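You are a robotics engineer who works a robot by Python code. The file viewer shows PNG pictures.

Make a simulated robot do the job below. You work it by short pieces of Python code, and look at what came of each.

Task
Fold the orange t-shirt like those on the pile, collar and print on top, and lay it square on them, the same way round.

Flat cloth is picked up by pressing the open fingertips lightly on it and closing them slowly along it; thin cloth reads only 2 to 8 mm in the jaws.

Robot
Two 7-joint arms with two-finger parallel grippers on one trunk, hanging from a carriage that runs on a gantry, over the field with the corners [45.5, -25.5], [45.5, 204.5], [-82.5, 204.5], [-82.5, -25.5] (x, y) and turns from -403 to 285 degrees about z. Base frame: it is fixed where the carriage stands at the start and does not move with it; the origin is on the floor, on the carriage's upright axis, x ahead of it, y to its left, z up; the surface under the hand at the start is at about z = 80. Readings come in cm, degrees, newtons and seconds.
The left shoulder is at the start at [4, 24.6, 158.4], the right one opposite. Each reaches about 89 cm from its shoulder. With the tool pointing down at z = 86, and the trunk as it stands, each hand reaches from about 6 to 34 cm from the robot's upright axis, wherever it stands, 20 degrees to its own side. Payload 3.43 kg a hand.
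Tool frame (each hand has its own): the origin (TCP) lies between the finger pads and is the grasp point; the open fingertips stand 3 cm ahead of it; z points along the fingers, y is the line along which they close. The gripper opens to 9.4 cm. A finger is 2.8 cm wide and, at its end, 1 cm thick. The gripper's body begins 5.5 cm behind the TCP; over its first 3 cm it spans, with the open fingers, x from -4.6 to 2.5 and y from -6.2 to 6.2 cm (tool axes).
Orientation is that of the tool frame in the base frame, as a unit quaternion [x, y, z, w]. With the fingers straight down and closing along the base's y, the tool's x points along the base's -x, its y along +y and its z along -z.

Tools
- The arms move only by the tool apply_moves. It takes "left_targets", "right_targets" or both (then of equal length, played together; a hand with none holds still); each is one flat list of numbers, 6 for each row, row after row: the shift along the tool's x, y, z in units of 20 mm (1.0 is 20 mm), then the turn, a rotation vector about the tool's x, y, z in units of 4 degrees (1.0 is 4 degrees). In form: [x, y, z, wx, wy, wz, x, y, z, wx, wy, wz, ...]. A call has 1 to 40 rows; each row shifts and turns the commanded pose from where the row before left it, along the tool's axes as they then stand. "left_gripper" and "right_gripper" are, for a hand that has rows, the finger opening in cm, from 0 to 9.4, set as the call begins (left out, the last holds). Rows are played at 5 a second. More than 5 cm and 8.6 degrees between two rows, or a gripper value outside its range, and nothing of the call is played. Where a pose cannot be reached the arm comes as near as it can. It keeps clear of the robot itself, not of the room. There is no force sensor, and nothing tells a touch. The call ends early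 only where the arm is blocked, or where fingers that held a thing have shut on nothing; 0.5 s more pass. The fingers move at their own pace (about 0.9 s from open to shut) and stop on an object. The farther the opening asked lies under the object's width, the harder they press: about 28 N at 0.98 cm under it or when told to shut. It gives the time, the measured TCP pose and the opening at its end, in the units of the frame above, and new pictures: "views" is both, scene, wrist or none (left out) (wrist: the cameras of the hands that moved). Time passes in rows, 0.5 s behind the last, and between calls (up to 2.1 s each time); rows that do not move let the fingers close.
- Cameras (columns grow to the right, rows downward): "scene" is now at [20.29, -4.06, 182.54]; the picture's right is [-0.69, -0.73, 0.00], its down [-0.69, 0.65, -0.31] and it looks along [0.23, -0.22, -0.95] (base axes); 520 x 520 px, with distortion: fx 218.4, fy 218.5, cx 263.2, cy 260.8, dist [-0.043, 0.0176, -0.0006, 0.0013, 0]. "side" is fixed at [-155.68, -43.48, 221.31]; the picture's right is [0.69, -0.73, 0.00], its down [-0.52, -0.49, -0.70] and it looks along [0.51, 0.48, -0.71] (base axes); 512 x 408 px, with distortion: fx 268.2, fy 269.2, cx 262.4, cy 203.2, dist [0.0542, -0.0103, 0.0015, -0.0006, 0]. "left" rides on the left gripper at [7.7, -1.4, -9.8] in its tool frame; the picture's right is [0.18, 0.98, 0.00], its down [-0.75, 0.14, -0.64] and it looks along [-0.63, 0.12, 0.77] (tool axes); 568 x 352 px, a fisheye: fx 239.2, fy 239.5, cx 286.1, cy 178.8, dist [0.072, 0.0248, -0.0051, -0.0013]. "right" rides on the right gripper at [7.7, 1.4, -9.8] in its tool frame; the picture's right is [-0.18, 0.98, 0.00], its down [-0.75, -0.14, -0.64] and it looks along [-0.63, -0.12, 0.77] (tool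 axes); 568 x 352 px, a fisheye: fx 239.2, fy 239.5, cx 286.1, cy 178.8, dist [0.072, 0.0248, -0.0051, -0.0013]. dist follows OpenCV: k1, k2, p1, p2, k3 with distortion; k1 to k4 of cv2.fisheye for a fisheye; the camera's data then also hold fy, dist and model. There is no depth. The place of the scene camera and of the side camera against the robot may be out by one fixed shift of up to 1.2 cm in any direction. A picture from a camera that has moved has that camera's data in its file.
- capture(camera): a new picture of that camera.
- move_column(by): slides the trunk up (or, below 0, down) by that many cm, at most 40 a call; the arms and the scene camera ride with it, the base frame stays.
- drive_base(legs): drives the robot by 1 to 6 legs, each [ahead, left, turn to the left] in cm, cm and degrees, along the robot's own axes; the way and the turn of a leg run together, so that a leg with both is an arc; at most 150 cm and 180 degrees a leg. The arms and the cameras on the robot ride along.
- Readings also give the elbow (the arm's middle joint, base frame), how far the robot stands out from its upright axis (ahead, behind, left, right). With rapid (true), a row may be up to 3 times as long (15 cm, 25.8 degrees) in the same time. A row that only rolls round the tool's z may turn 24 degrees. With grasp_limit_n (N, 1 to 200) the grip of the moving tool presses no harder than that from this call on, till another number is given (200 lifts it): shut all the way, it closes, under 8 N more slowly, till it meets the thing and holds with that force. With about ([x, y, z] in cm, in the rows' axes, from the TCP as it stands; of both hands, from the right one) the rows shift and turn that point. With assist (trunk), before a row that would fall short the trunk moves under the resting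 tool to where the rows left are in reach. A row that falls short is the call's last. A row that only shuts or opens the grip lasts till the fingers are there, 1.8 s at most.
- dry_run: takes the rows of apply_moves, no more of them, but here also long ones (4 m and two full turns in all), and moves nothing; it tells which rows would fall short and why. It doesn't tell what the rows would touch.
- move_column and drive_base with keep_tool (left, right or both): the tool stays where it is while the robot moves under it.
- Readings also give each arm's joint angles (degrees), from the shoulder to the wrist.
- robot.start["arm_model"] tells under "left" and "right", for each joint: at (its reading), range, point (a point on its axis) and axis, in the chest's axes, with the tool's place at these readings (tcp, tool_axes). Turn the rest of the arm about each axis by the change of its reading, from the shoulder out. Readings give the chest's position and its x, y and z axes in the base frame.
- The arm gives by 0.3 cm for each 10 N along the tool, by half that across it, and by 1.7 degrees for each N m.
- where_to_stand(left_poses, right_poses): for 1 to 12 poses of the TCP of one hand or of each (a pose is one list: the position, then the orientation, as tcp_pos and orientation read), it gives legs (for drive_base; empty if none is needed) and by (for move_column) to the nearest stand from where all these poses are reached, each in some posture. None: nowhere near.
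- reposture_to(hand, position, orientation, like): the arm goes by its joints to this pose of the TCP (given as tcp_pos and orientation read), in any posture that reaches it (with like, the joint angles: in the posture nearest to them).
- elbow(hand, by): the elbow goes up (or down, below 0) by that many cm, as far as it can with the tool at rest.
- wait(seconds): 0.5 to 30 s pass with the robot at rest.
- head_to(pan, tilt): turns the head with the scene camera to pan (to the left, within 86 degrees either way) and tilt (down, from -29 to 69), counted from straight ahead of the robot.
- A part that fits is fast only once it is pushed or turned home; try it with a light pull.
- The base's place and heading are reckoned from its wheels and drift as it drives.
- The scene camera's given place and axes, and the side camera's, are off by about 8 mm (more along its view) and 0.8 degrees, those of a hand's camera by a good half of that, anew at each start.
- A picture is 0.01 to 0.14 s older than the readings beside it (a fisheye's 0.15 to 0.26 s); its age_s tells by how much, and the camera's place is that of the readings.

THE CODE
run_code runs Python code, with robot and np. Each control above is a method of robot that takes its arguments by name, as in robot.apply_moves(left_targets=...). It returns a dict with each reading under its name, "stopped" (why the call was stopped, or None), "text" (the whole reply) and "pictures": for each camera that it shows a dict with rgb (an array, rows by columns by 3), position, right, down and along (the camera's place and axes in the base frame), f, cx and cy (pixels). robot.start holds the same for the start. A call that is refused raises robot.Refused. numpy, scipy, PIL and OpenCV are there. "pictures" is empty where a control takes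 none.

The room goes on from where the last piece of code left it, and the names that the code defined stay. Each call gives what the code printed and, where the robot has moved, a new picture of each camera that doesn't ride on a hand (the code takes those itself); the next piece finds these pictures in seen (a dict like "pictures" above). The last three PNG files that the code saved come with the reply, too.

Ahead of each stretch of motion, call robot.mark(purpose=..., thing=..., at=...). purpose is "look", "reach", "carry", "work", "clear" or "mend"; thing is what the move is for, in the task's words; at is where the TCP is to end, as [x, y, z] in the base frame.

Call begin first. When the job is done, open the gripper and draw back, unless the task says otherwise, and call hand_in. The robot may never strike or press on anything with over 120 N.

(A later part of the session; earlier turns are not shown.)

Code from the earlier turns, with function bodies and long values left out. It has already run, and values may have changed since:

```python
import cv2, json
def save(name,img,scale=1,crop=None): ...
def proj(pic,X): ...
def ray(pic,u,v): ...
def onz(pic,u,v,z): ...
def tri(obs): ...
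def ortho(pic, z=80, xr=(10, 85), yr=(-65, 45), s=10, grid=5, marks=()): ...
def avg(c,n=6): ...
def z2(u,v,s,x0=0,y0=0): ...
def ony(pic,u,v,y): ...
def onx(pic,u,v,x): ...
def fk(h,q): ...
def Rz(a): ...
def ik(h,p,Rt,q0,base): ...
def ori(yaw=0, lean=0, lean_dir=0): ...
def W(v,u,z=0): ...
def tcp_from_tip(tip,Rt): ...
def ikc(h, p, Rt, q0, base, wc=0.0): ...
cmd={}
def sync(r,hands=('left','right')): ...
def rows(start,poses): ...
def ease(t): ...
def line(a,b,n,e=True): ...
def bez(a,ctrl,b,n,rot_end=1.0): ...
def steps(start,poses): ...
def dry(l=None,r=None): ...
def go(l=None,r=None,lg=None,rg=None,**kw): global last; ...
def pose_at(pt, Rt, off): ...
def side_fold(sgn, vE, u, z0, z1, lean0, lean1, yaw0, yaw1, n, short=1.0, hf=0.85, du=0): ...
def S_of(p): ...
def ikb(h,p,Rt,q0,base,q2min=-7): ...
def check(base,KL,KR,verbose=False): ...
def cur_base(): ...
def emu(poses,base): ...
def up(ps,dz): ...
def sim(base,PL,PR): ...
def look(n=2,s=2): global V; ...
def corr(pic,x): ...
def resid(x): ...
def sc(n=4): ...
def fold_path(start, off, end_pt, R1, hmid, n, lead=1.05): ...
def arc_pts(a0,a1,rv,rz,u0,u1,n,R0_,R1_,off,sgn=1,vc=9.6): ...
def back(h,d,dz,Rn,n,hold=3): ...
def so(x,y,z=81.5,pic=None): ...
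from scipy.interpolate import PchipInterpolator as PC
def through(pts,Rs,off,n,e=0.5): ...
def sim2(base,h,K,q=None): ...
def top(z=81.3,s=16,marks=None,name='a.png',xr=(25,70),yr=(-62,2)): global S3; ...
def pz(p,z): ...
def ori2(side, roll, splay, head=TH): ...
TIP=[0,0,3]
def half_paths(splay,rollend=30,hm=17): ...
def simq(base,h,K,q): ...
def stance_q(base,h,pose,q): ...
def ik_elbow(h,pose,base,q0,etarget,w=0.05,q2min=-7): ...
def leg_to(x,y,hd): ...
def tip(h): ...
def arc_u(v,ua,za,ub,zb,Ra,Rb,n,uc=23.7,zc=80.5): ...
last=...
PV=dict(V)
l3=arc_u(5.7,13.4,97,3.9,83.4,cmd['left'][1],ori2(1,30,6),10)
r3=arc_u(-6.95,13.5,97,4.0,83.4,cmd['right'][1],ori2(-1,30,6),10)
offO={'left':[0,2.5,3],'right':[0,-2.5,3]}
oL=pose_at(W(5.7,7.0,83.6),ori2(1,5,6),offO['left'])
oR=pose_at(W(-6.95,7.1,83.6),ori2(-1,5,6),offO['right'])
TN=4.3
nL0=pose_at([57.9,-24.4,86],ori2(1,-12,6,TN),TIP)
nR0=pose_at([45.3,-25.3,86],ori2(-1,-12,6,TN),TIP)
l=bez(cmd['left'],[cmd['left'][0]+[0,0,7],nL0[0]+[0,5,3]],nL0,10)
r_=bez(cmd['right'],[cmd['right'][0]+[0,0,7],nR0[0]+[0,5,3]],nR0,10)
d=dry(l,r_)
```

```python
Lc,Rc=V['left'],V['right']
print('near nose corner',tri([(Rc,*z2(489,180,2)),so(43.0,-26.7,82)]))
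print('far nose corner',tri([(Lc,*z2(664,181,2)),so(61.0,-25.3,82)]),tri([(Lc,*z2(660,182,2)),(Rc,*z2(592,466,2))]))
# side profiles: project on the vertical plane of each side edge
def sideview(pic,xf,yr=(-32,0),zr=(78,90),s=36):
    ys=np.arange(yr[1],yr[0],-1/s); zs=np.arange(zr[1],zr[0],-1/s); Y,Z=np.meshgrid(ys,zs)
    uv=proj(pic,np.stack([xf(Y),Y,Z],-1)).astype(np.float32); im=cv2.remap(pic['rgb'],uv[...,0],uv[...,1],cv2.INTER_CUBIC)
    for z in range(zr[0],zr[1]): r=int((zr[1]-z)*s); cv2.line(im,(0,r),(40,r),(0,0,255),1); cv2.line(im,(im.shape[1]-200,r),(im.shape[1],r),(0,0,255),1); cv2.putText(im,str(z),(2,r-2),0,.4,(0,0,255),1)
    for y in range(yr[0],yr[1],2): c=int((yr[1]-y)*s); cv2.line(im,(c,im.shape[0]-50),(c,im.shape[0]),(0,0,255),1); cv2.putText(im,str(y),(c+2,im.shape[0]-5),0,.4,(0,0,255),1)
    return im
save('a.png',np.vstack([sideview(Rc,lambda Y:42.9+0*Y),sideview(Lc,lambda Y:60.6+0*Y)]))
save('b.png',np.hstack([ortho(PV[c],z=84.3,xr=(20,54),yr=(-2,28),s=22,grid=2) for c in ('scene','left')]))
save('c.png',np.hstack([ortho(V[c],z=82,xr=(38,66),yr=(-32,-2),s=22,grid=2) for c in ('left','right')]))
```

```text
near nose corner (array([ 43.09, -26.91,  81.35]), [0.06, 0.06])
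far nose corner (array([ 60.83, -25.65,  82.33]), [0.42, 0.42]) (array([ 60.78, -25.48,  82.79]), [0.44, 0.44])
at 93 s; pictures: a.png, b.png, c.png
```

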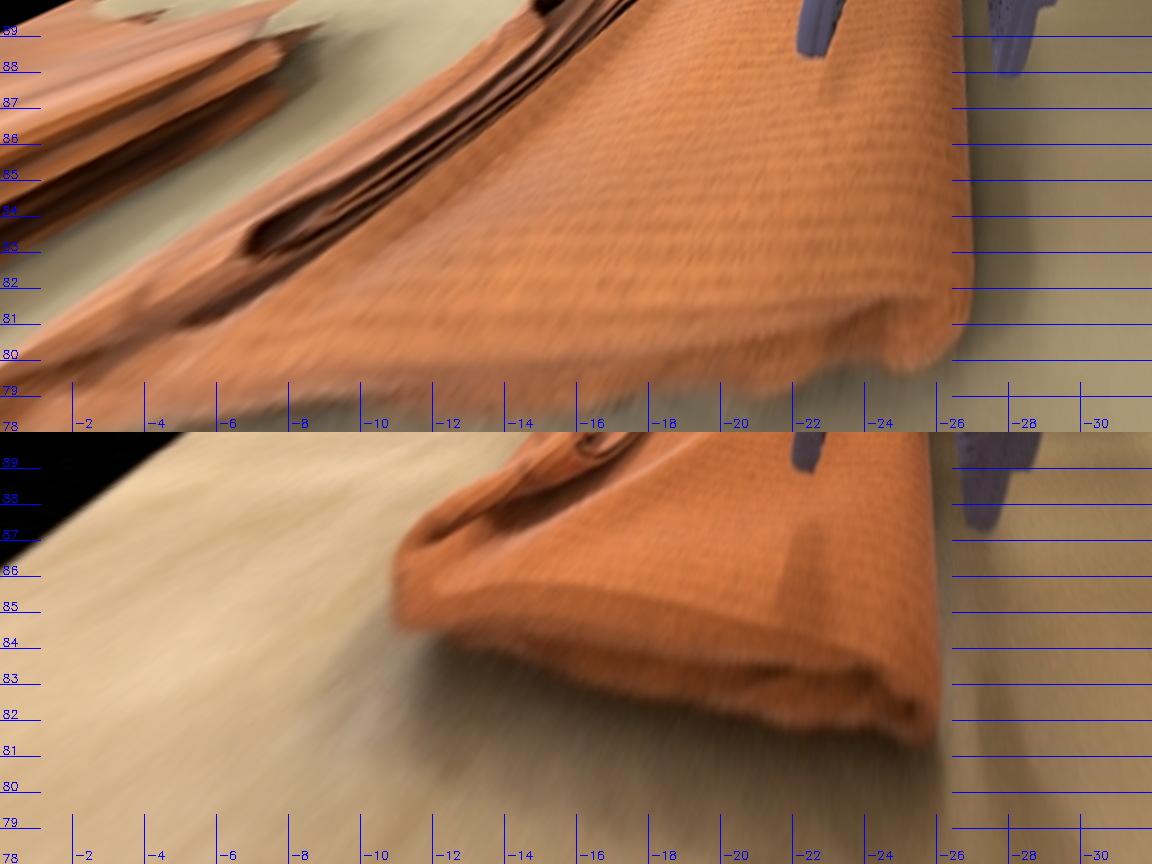

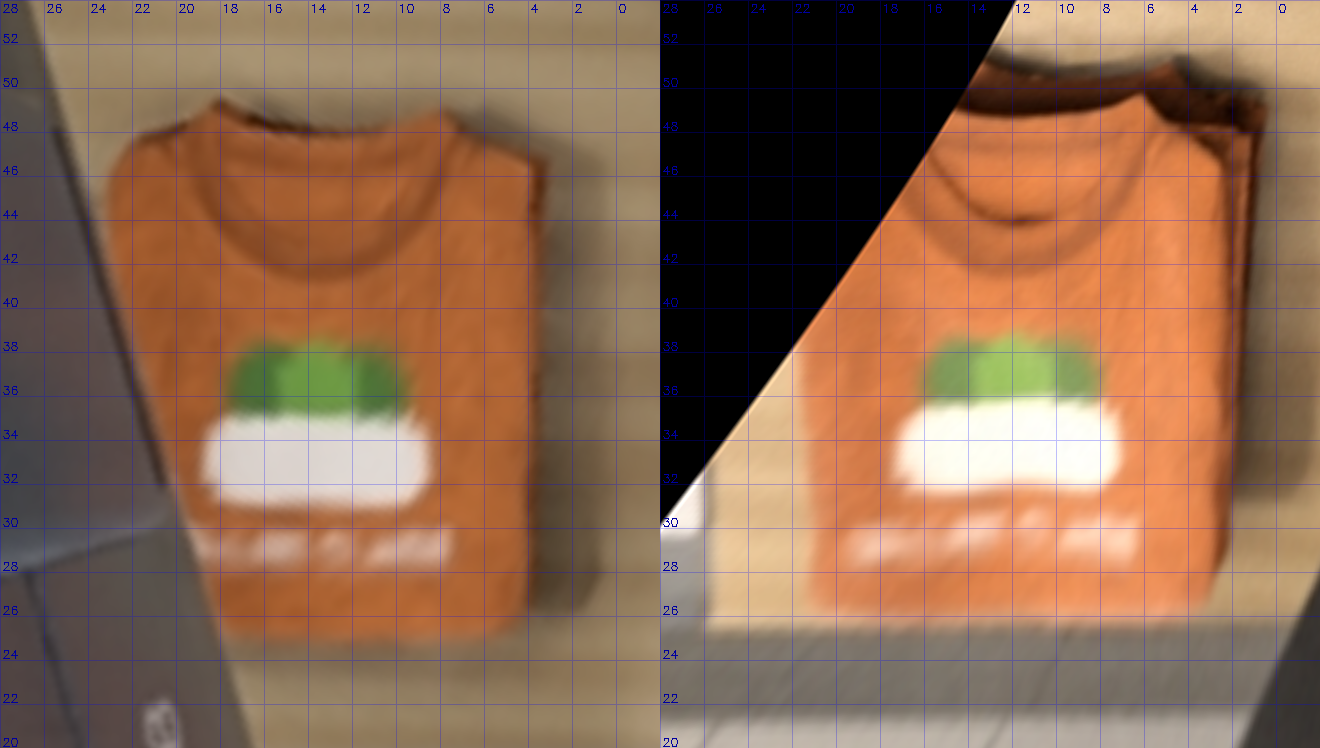

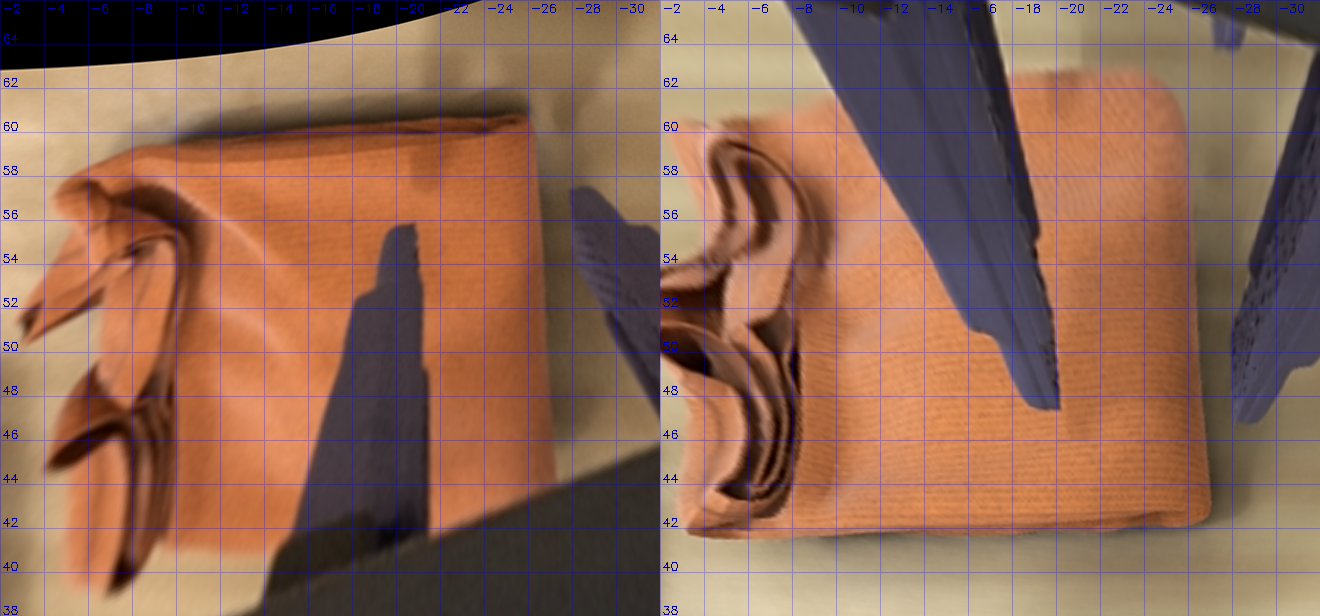

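```python
WN=4.2
offI={'left':[0,-WN/2,3],'right':[0,WN/2,3]}
gL=pose_at([57.7,-22.7,81.6],ori2(1,-10,6,TN),offI['left']); gR=pose_at([45.2,-23.4,81.6],ori2(-1,-10,6,TN),offI['right'])
print(gL[0]+gL[1]@[0,WN/2,3],gR[0]+gR[1]@[0,-WN/2,3])
l=line(cmd['left'],gL,5); r_=line(cmd['right'],gR,5)
d=dry(l,r_); print(d)
if d.startswith('every'):
    res=go(l,r_,WN,WN); look(3)
```

```text
[ 58.01 -26.82  80.87] [ 45.51 -27.52  80.87]
every row is in reach
t 94.2 stopped None chest z 146.43
  left [ 58.14 -25.33  84.2 ] err [-0.07 -0.07  0.03] ang 0.36 w 4.2 q [14.1, -6.1, -5.9, 61.2, -6.3, -86.3, -88.3] elb [56.4, 5.6, 114.5]
  right [ 45.05 -26.    84.25] err [-0.03  0.    0.08] ang 0.35 w 4.2 q [41.5, -0.1, -67.3, 41.1, -63.9, -32.8, 34.8] elb [19.3, -18.2, 121.8]
at 94 s; pictures: scene, side, b.png, c.png
```

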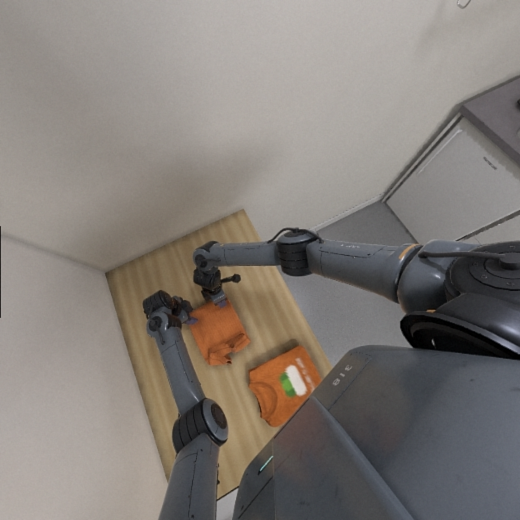

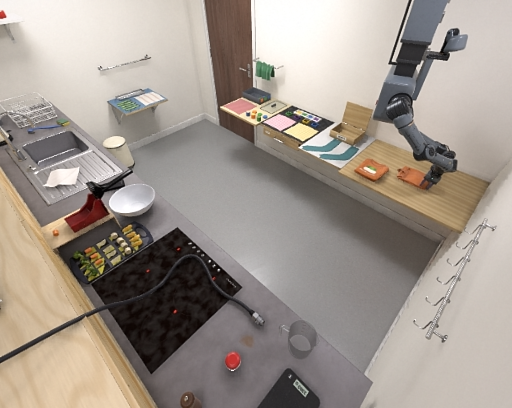

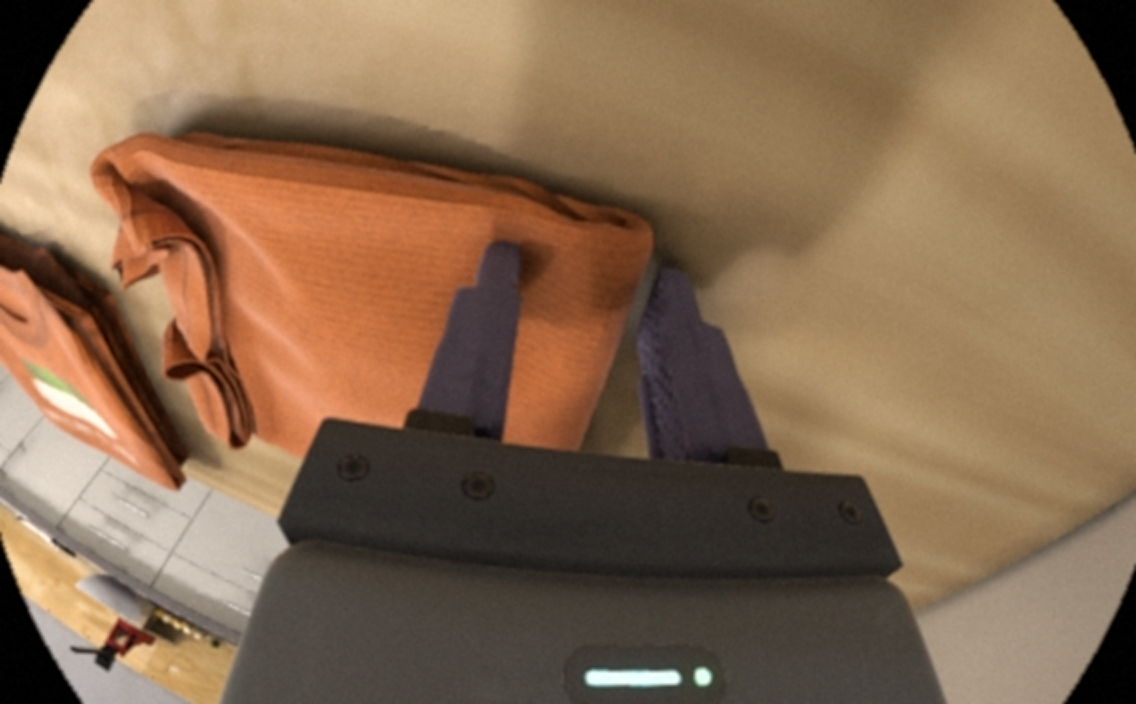

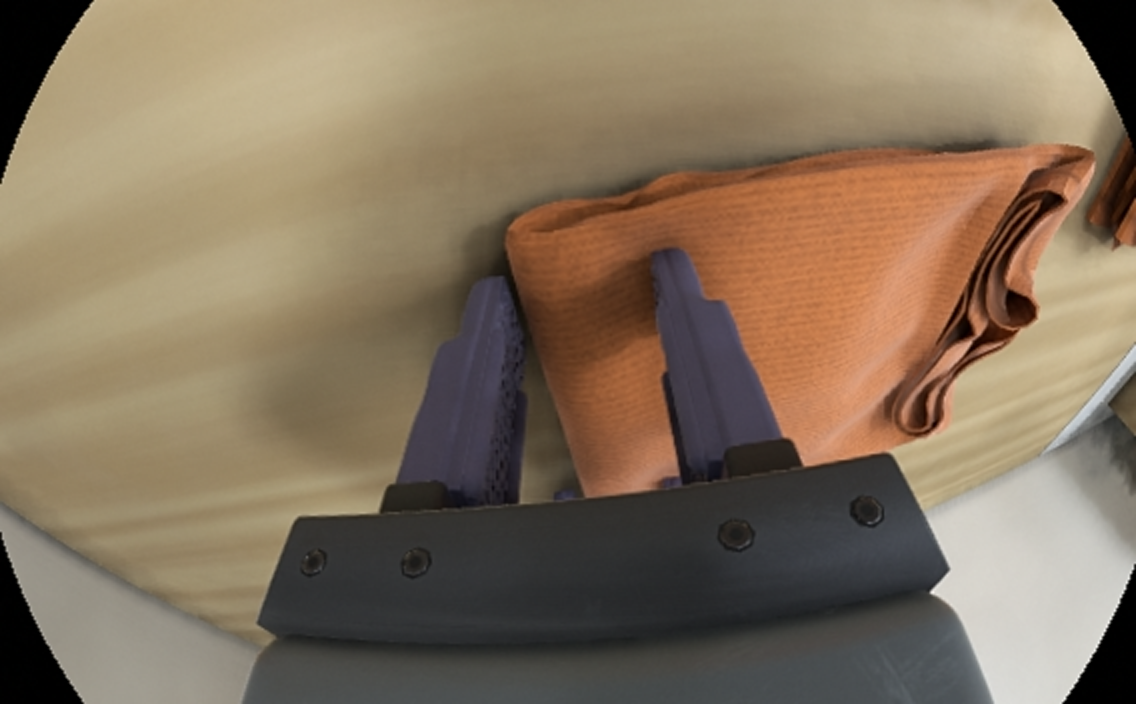

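```python
kL=(gL[0]+gL[1]@[0,-1.6,0]+[0,0,-.4],gL[1]); kR=(gR[0]+gR[1]@[0,1.6,0]+[0,0,-.4],gR[1])
def closing(g,k):
    ps=line(up(g,-.4),k,4,False); return ps+[k]
res=go(closing(gL,kL),closing(gR,kR),0,0,grasp_limit_n=25)
look(3)
```

```text
t 95.8 stopped None chest z 146.44
  left [ 58.05 -23.81  84.24] err [-0.04 -0.13  0.19] ang 0.35 w 0.92 q [11.1, -5.9, -5.5, 65.2, -7.0, -87.4, -88.2] elb [56.0, 7.3, 114.0]
  right [ 44.96 -24.46  84.2 ] err [-0.   -0.03  0.15] ang 0.16 w 0.78 q [39.6, 1.6, -67.5, 46.1, -64.2, -34.5, 37.2] elb [18.1, -17.7, 121.0]
at 97 s; pictures: scene, side, b.png, c.png
```

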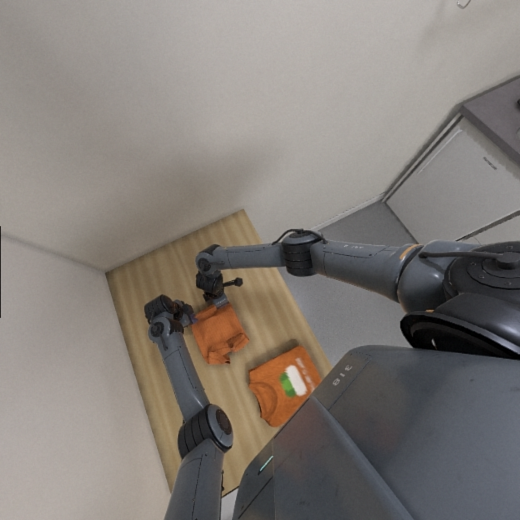

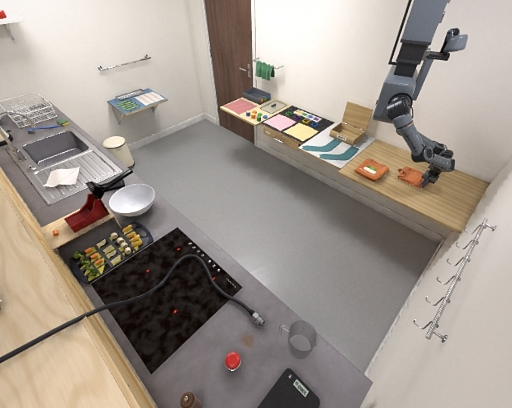

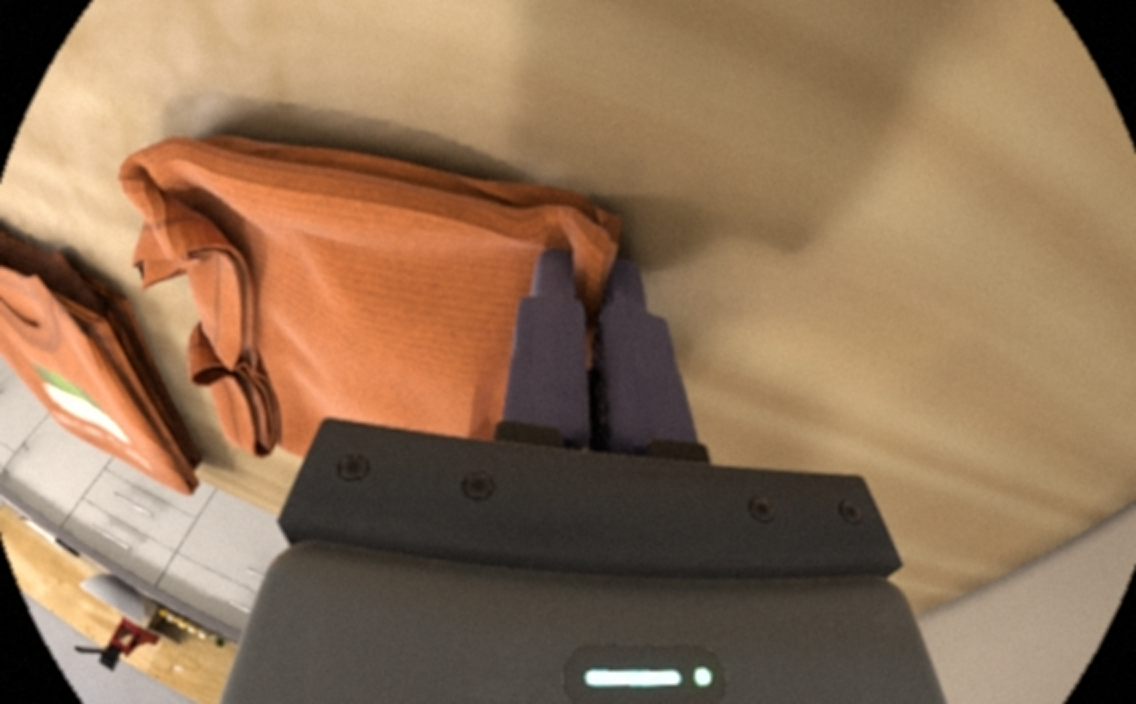

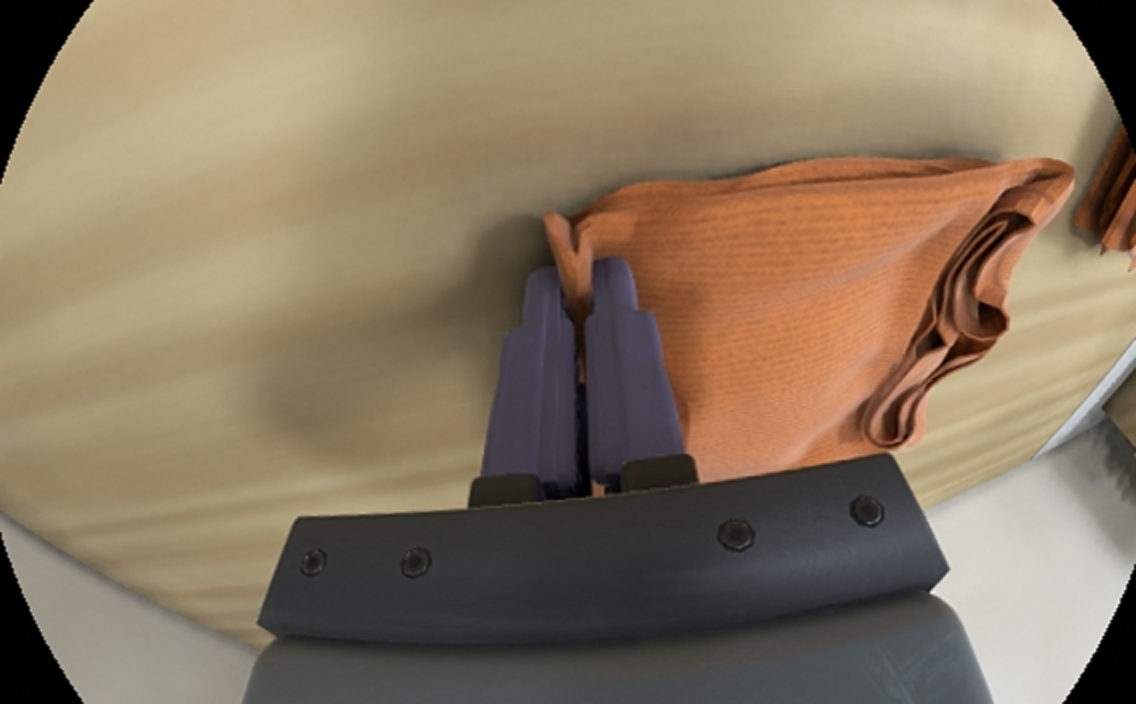

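```python
sep=np.linalg.norm(tip('left')-tip('right')); print(sep,tip('left'),tip('right'))
def pair(mid,hd,roll):
    v=np.array([-np.sin(np.radians(hd)),np.cos(np.radians(hd)),0])
    return pose_at(np.array(mid)+v*sep/2,ori2(1,roll,6,hd+90),TIP),pose_at(np.array(mid)-v*sep/2,ori2(-1,roll,6,hd+90),TIP)
def pair_path(keys,n,e=.5):
    keys=np.array(keys,float); s=np.r_[0,np.cumsum(np.linalg.norm(np.diff(keys[:,:3],axis=0),axis=1))]; s/=s[-1]; f=PC(s,keys); L_,R_=[],[]
    for i in range(n):
        t=(i+1)/n; t=min(1,(1-e)*t+e*ease(t)); k=f(t); a,b=pair(k[:3],k[3],k[4]); L_.append(a); R_.append(b)
    return L_,R_
c=cur_base(); CU=14
m0=(tip('left')+tip('right'))/2+[0,0,CU]; hd0=c[2]
m1=np.array([c[0]+45*np.cos(np.radians(hd0)),c[1]+45*np.sin(np.radians(hd0)),112])
liftL,liftR=pair_path([[*m0,TN-90,-10],[m0[0]-1,m0[1],104,TN-88,2],[*m1,hd0,8]],12)
b1=(c[0],c[1],c[2],c[3]+CU); HP=-1.5
bP=(48.5-45*np.cos(np.radians(HP)),12.6-45*np.sin(np.radians(HP)),HP,c[3]+CU)
layL,layR=pair_path([[48.5,12.6,112,HP,8],[47,12.65,108.5,HP,10],[42,12.8,105.5,HP,16],[35,12.95,99,HP,27],[29,13.1,92.5,HP,40],[25.8,13.2,86.8,HP,52]],22)
print(dry(emu(liftL,b1)+emu(layL,bP),emu(liftR,b1)+emu(layR,bP)))
for h,A,B_ in (('left',liftL,layL),('right',liftR,layR)):
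    q=simq(b1,h,A[1::2],np.array(last[h+'_joint angles'])); simq(bP,h,B_[1::2],q)
print(m0,m1,bP,leg_to(*bP[:3]))
```

```text
12.519584657647394 [ 57.74 -23.19  81.11] [ 45.24 -23.89  81.11]
every row is in reach
   left err 0.0 min [ -2.  -6. -21.  75.  -8. -96. -88.] max [  6.  -4.  -6. 102.   0. -89. -70.] elbow [ 54.  10. 127.] [ 55.  15. 127.]
   left err 0.0 min [-18.  -3. -63.  57.   0. -92. -69.] max [  1.  20. -22. 107.  49.   1. -54.] elbow [ -1.  35. 126.] [ 12.  48. 129.]
   right err 0.0 min [ 38.   6. -67.  58. -83. -50.  44.] max [ 48.  23. -65.  92. -66. -40.  60.] elbow [  7. -24. 135.] [ 16. -18. 140.]
   right err 0.01 min [  18.    4. -146.   51.  -78.  -69.   -1.] max [ 49.  33. -68. 105.  64. -44.  51.] elbow [ 15. -27. 127.] [ 30. -12. 139.]
[ 51.49 -23.54  95.11] [ 45.29 -28.87 112.  ] (np.float64(3.515420376099925), np.float64(13.777962673854292), -1.5, 160.44) [-23.92467494554763, -18.644720871422994, 71.6]
at 99 s; pictures: scene, side
```

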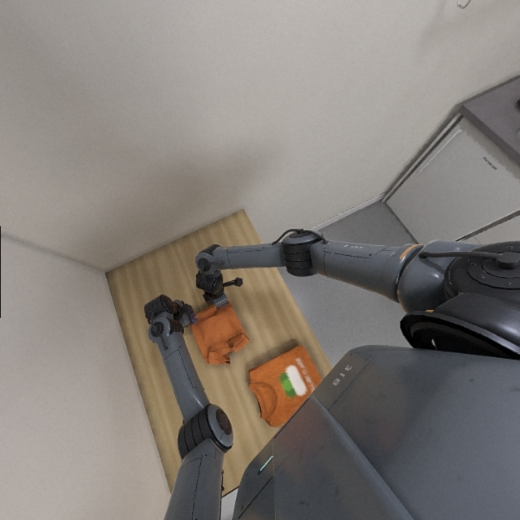

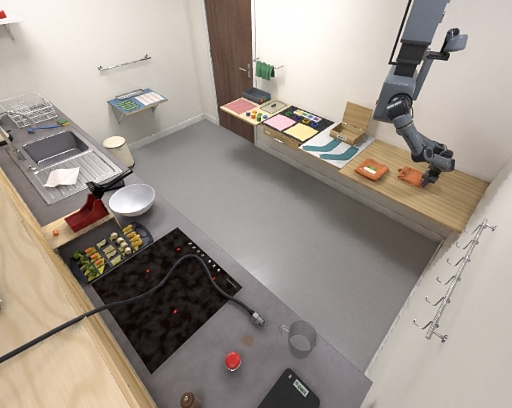

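```python
robot.mark(purpose="carry",thing="folded orange t-shirt onto the pile",at=[25.8,13.2,89])
r=robot.move_column(by=CU); last=r; sync(r); print(r['stopped'],tip('left'),tip('right'),r['left_gripper_width'],r['right_gripper_width'])
if not r['stopped'] and min(r['left_gripper_width'],r['right_gripper_width'])>.4:
    print(steps(cmd['left'],liftL),steps(cmd['right'],liftR))
    res=go(liftL,liftR)
look(3)
sd=avg('side',6); save('a.png',sd['rgb'],8,(350,110,490,220))
```

```text
None [ 57.66 -23.18  95.06] [ 45.21 -23.83  95.1 ] 0.8 0.65
(np.float64(1.88), np.float64(2.52)) (np.float64(2.05), np.float64(2.52))
t 104.3 stopped None chest z 160.47
  left [ 51.48 -26.64 115.03] err [ 0.02 -0.08  0.08] ang 0.36 w 0.8 q [3.2, -3.8, -21.3, 101.4, 1.9, -96.5, -70.6] elb [55.1, 11.9, 127.0]
  right [ 38.84 -30.5  114.93] err [-0.04 -0.12 -0.02] ang 0.39 w 0.63 q [60.5, 25.2, -85.0, 93.4, -72.9, -30.9, 59.8] elb [6.7, -26.8, 144.9]
at 106 s; pictures: scene, side, b.png, c.png, a.png
```

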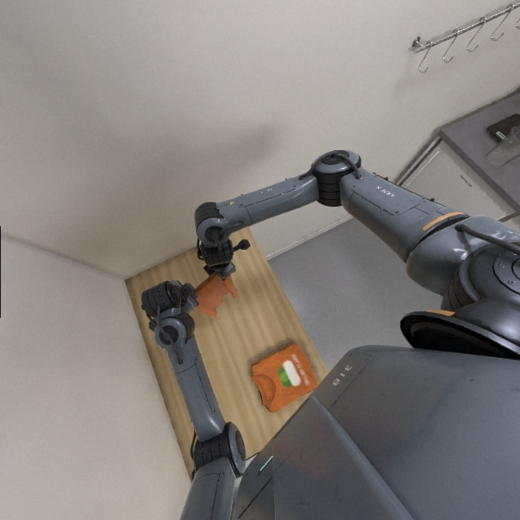

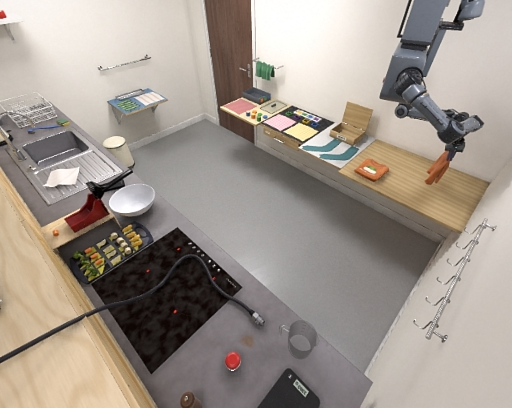

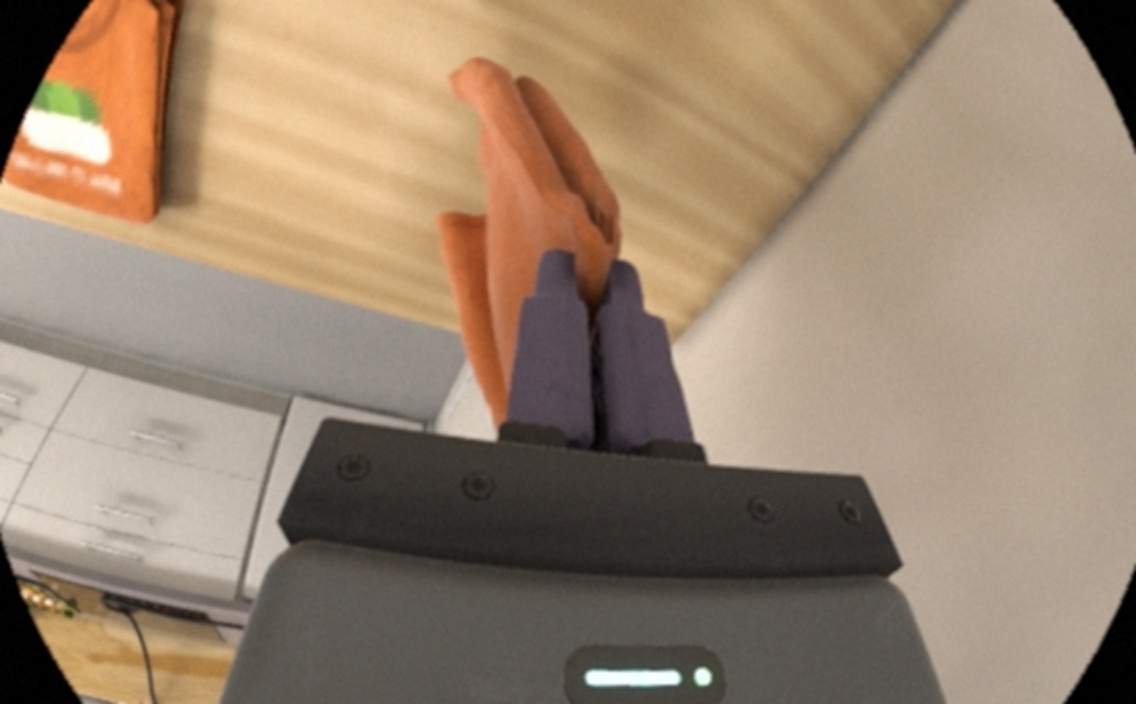

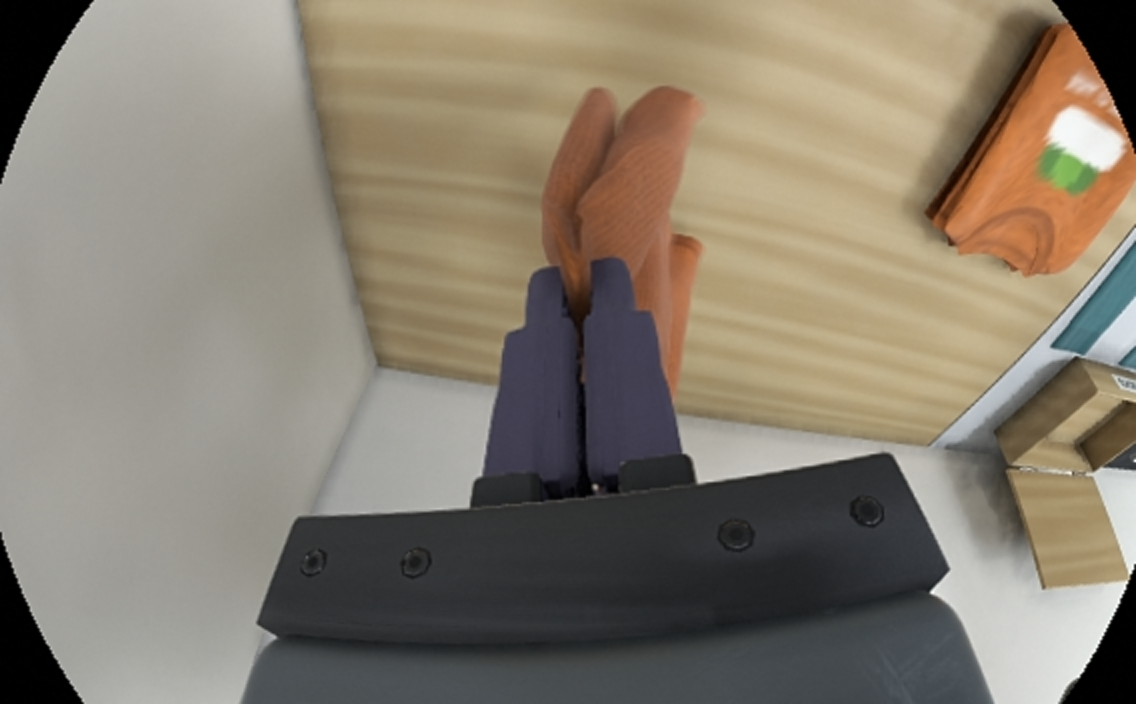

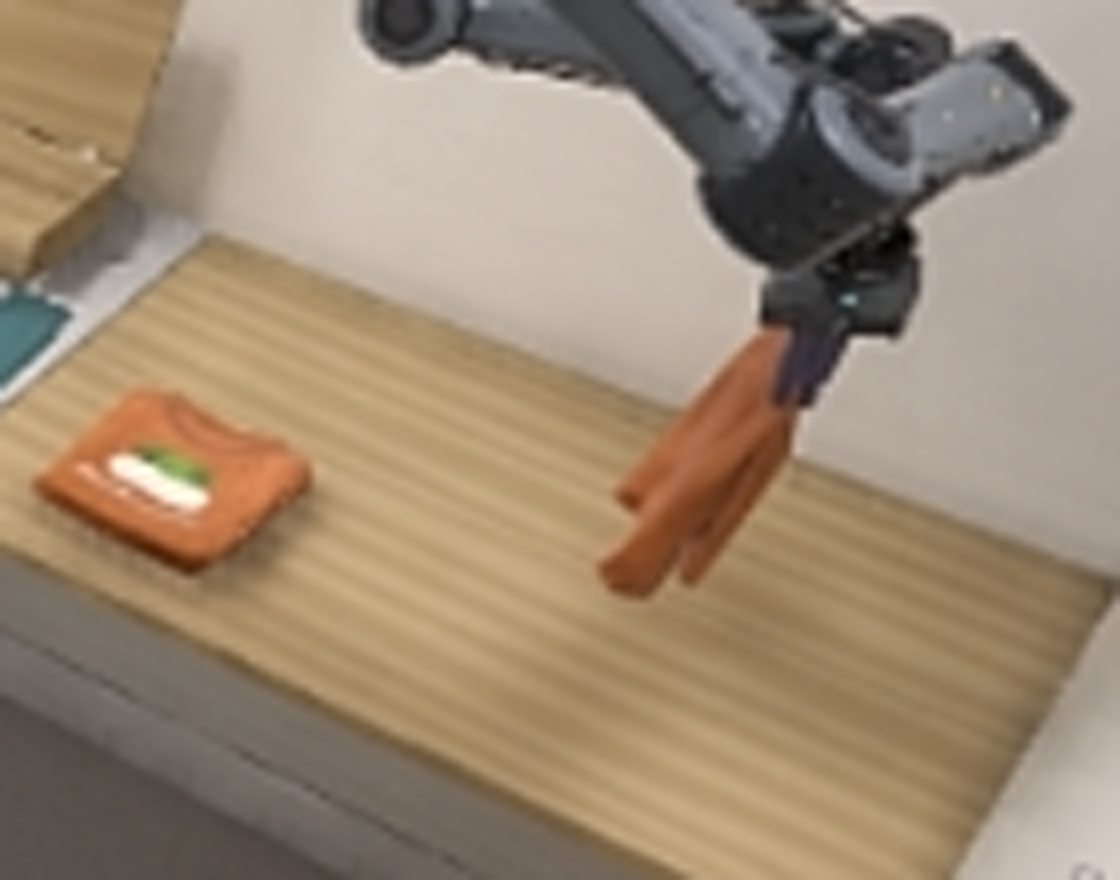

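```python
Lc,Rc=V['left'],V['right']
print('hem near',tri([(Rc,*z2(700,103,2)),(Lc,*z2(441,215,2))]))
print('hem far',tri([(Rc,*z2(700,242,2)),(Lc,*z2(452,80,2))]))
print('hem near/side',tri([(Rc,*z2(700,103,2)),(sd,*z2(600,572,8,350,110))]))
print('collar near/side',tri([(Rc,*z2(598,88,2)),(sd,*z2(690,583,8,350,110))]))
print(tip('left'),tip('right'))
LV=dict(V)
lg=leg_to(*bP[:3]); print(lg)
robot.mark(purpose="carry",thing="folded orange t-shirt onto the pile",at=[48.5,12.6,115])
r=robot.drive_base(legs=[lg]); last=r; sync(r); print(r['stopped'],r['robot x, y, heading'],tip('left'),tip('right'),r['left_gripper_width'],r['right_gripper_width'])
look(3); sd=avg('side',6); save('a.png',sd['rgb'],8,(320,90,460,200))
```

```text
hem near (array([ 39.33, -24.35,  89.76]), [0.01, 0.01])
hem far (array([ 49.91, -21.59,  90.77]), [0.01, 0.01])
hem near/side (array([ 39.6, -24.8,  88.6]), [0.66, 0.66])
collar near/side (array([ 39.16, -31.76,  91.32]), [0.41, 0.41])
[ 51.28 -27.05 112.  ] [ 39.3  -30.69 112.  ]
[-23.92467494554763, -18.644720871422994, 71.6]
None [4.44, 13.76, -1.7] [ 49.24  19.01 112.05] [ 48.92   6.48 112.03] 0.78 0.63
at 112 s; pictures: scene, side, b.png, c.png, a.png
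```

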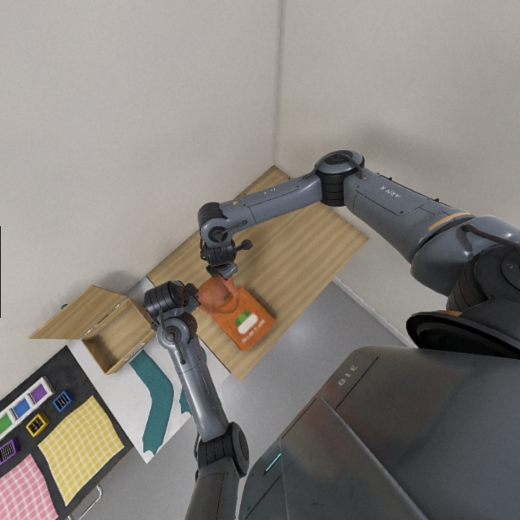

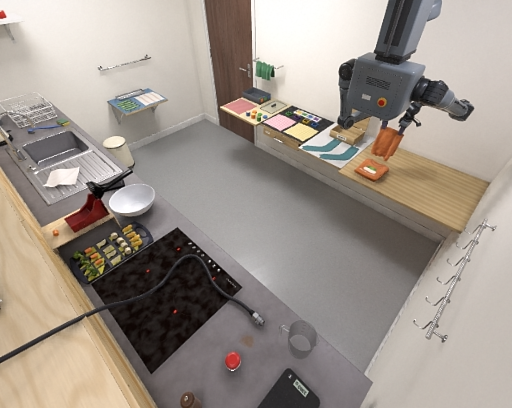

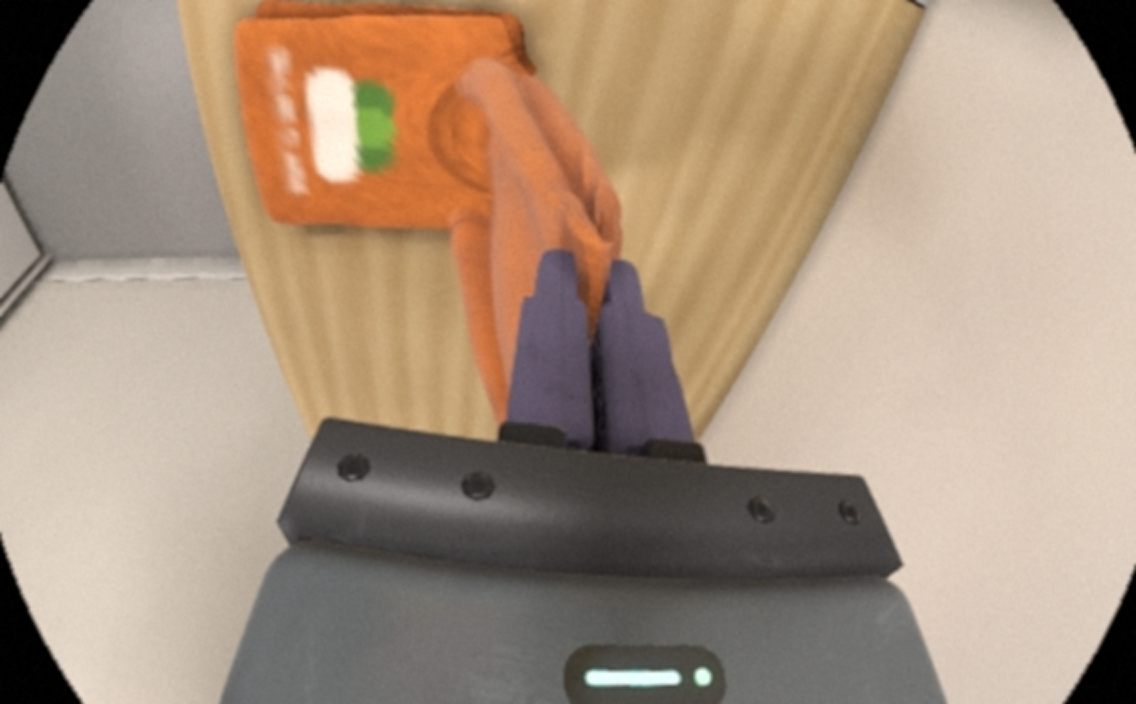

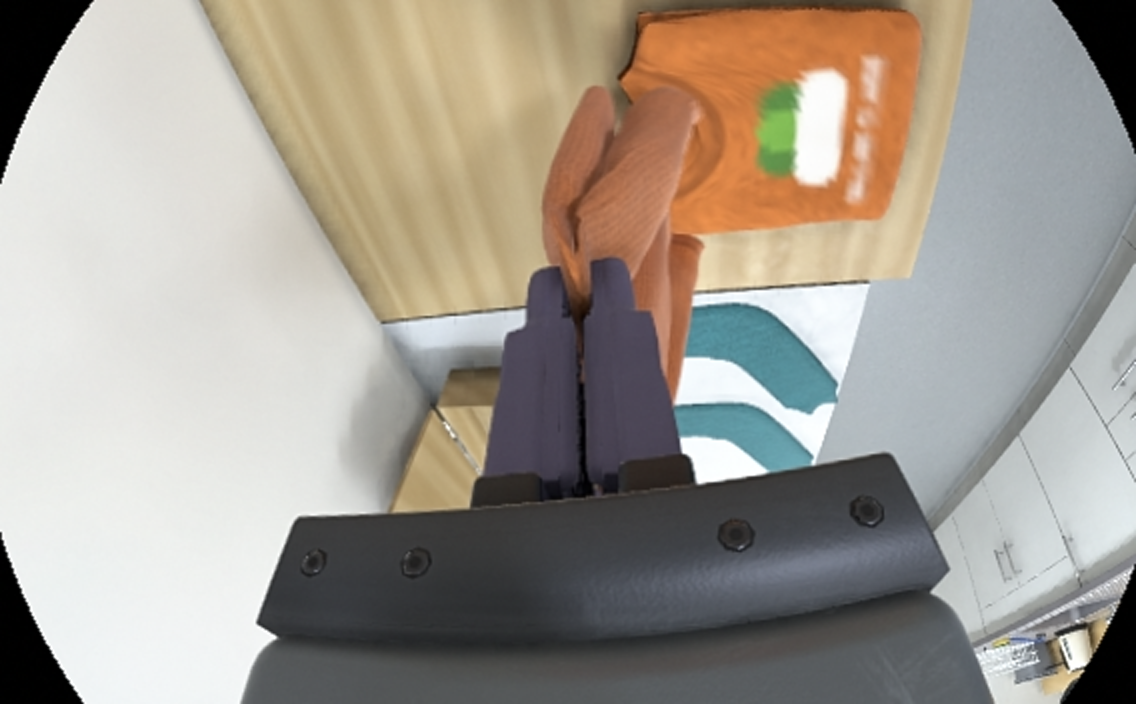

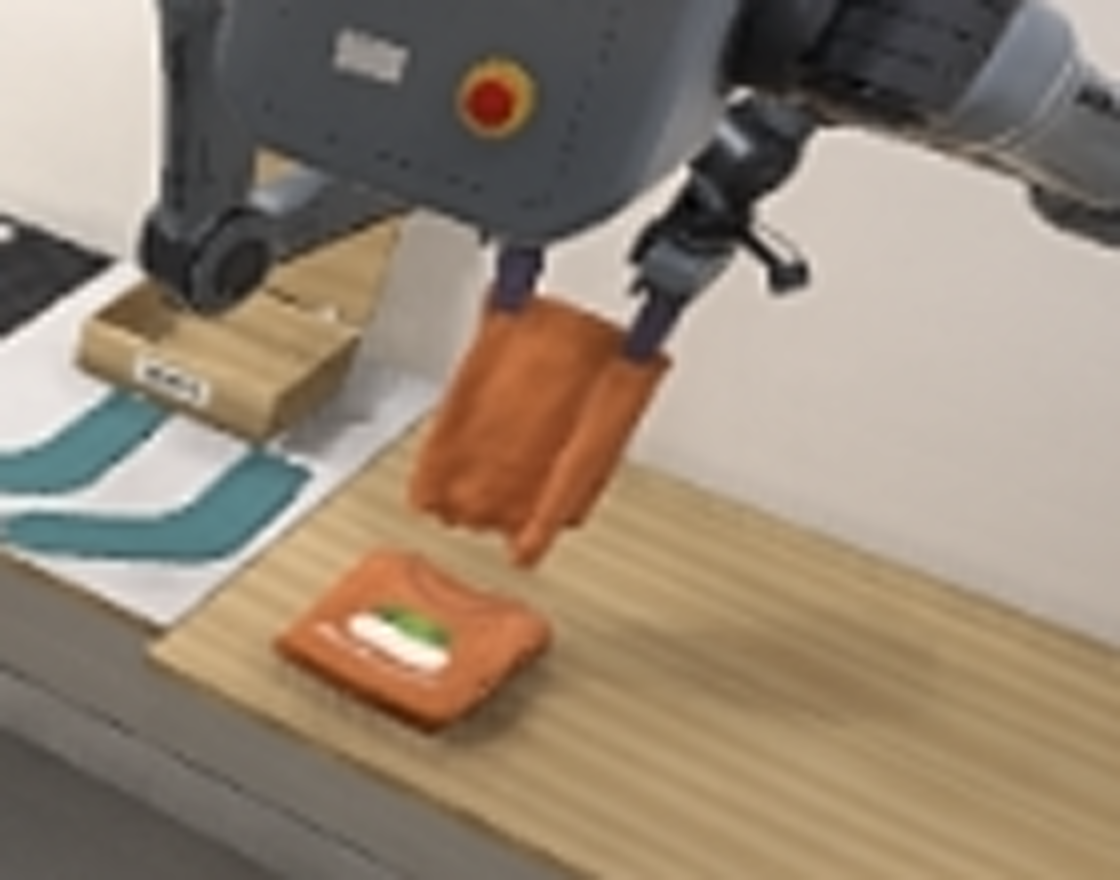

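```python
look(6); Lc,Rc=V['left'],V['right']
def blob(pic,fn,box):
    im=pic['rgb'].astype(float); m=fn(im); mm=np.zeros_like(m); x0,y0,x1,y1=box; mm[y0:y1,x0:x1]=m[y0:y1,x0:x1]
    n,lab,st,ce=cv2.connectedComponentsWithStats(mm.astype(np.uint8)); i=1+np.argmax(st[1:,4]); return ce[i]
green=lambda im:(im[...,1]>im[...,0]+5)&(im[...,1]>im[...,2]+25)
gl=blob(Lc,green,(150,20,220,100)); gr=blob(Rc,green,(360,20,420,100)); print('green',tri([(Lc,*gl),(Rc,*gr)]))
print('near-right corner',tri([(Lc,*z2(272,220,2)),(Rc,*z2(917,17,2))]))
print('near-left corner',tri([(Lc,*z2(238,22,2)),(Rc,*z2(884,216,2))]))
print('hem R',tri([(Rc,*z2(699,110,2)),(Lc,*z2(453,215,2))]),'hem L',tri([(Rc,*z2(703,242,2)),(Lc,*z2(456,85,2))]))
save('a.png',np.hstack([ortho(V[c],z=84.0,xr=(20,58),yr=(-2,28),s=22,grid=2) for c in ('left','right')]))
```

```text
green (array([36.17, 13.4 , 83.61]), [0.36, 0.36])
near-right corner (array([25.62,  4.28, 84.23]), [0.42, 0.42])
near-left corner (array([25.83, 22.08, 84.11]), [0.52, 0.52])
hem R (array([43.51,  8.84, 90.36]), [0.45, 0.45]) hem L (array([43.69, 19.18, 91.21]), [0.29, 0.29])
at 113 s; pictures: b.png, c.png, a.png
```

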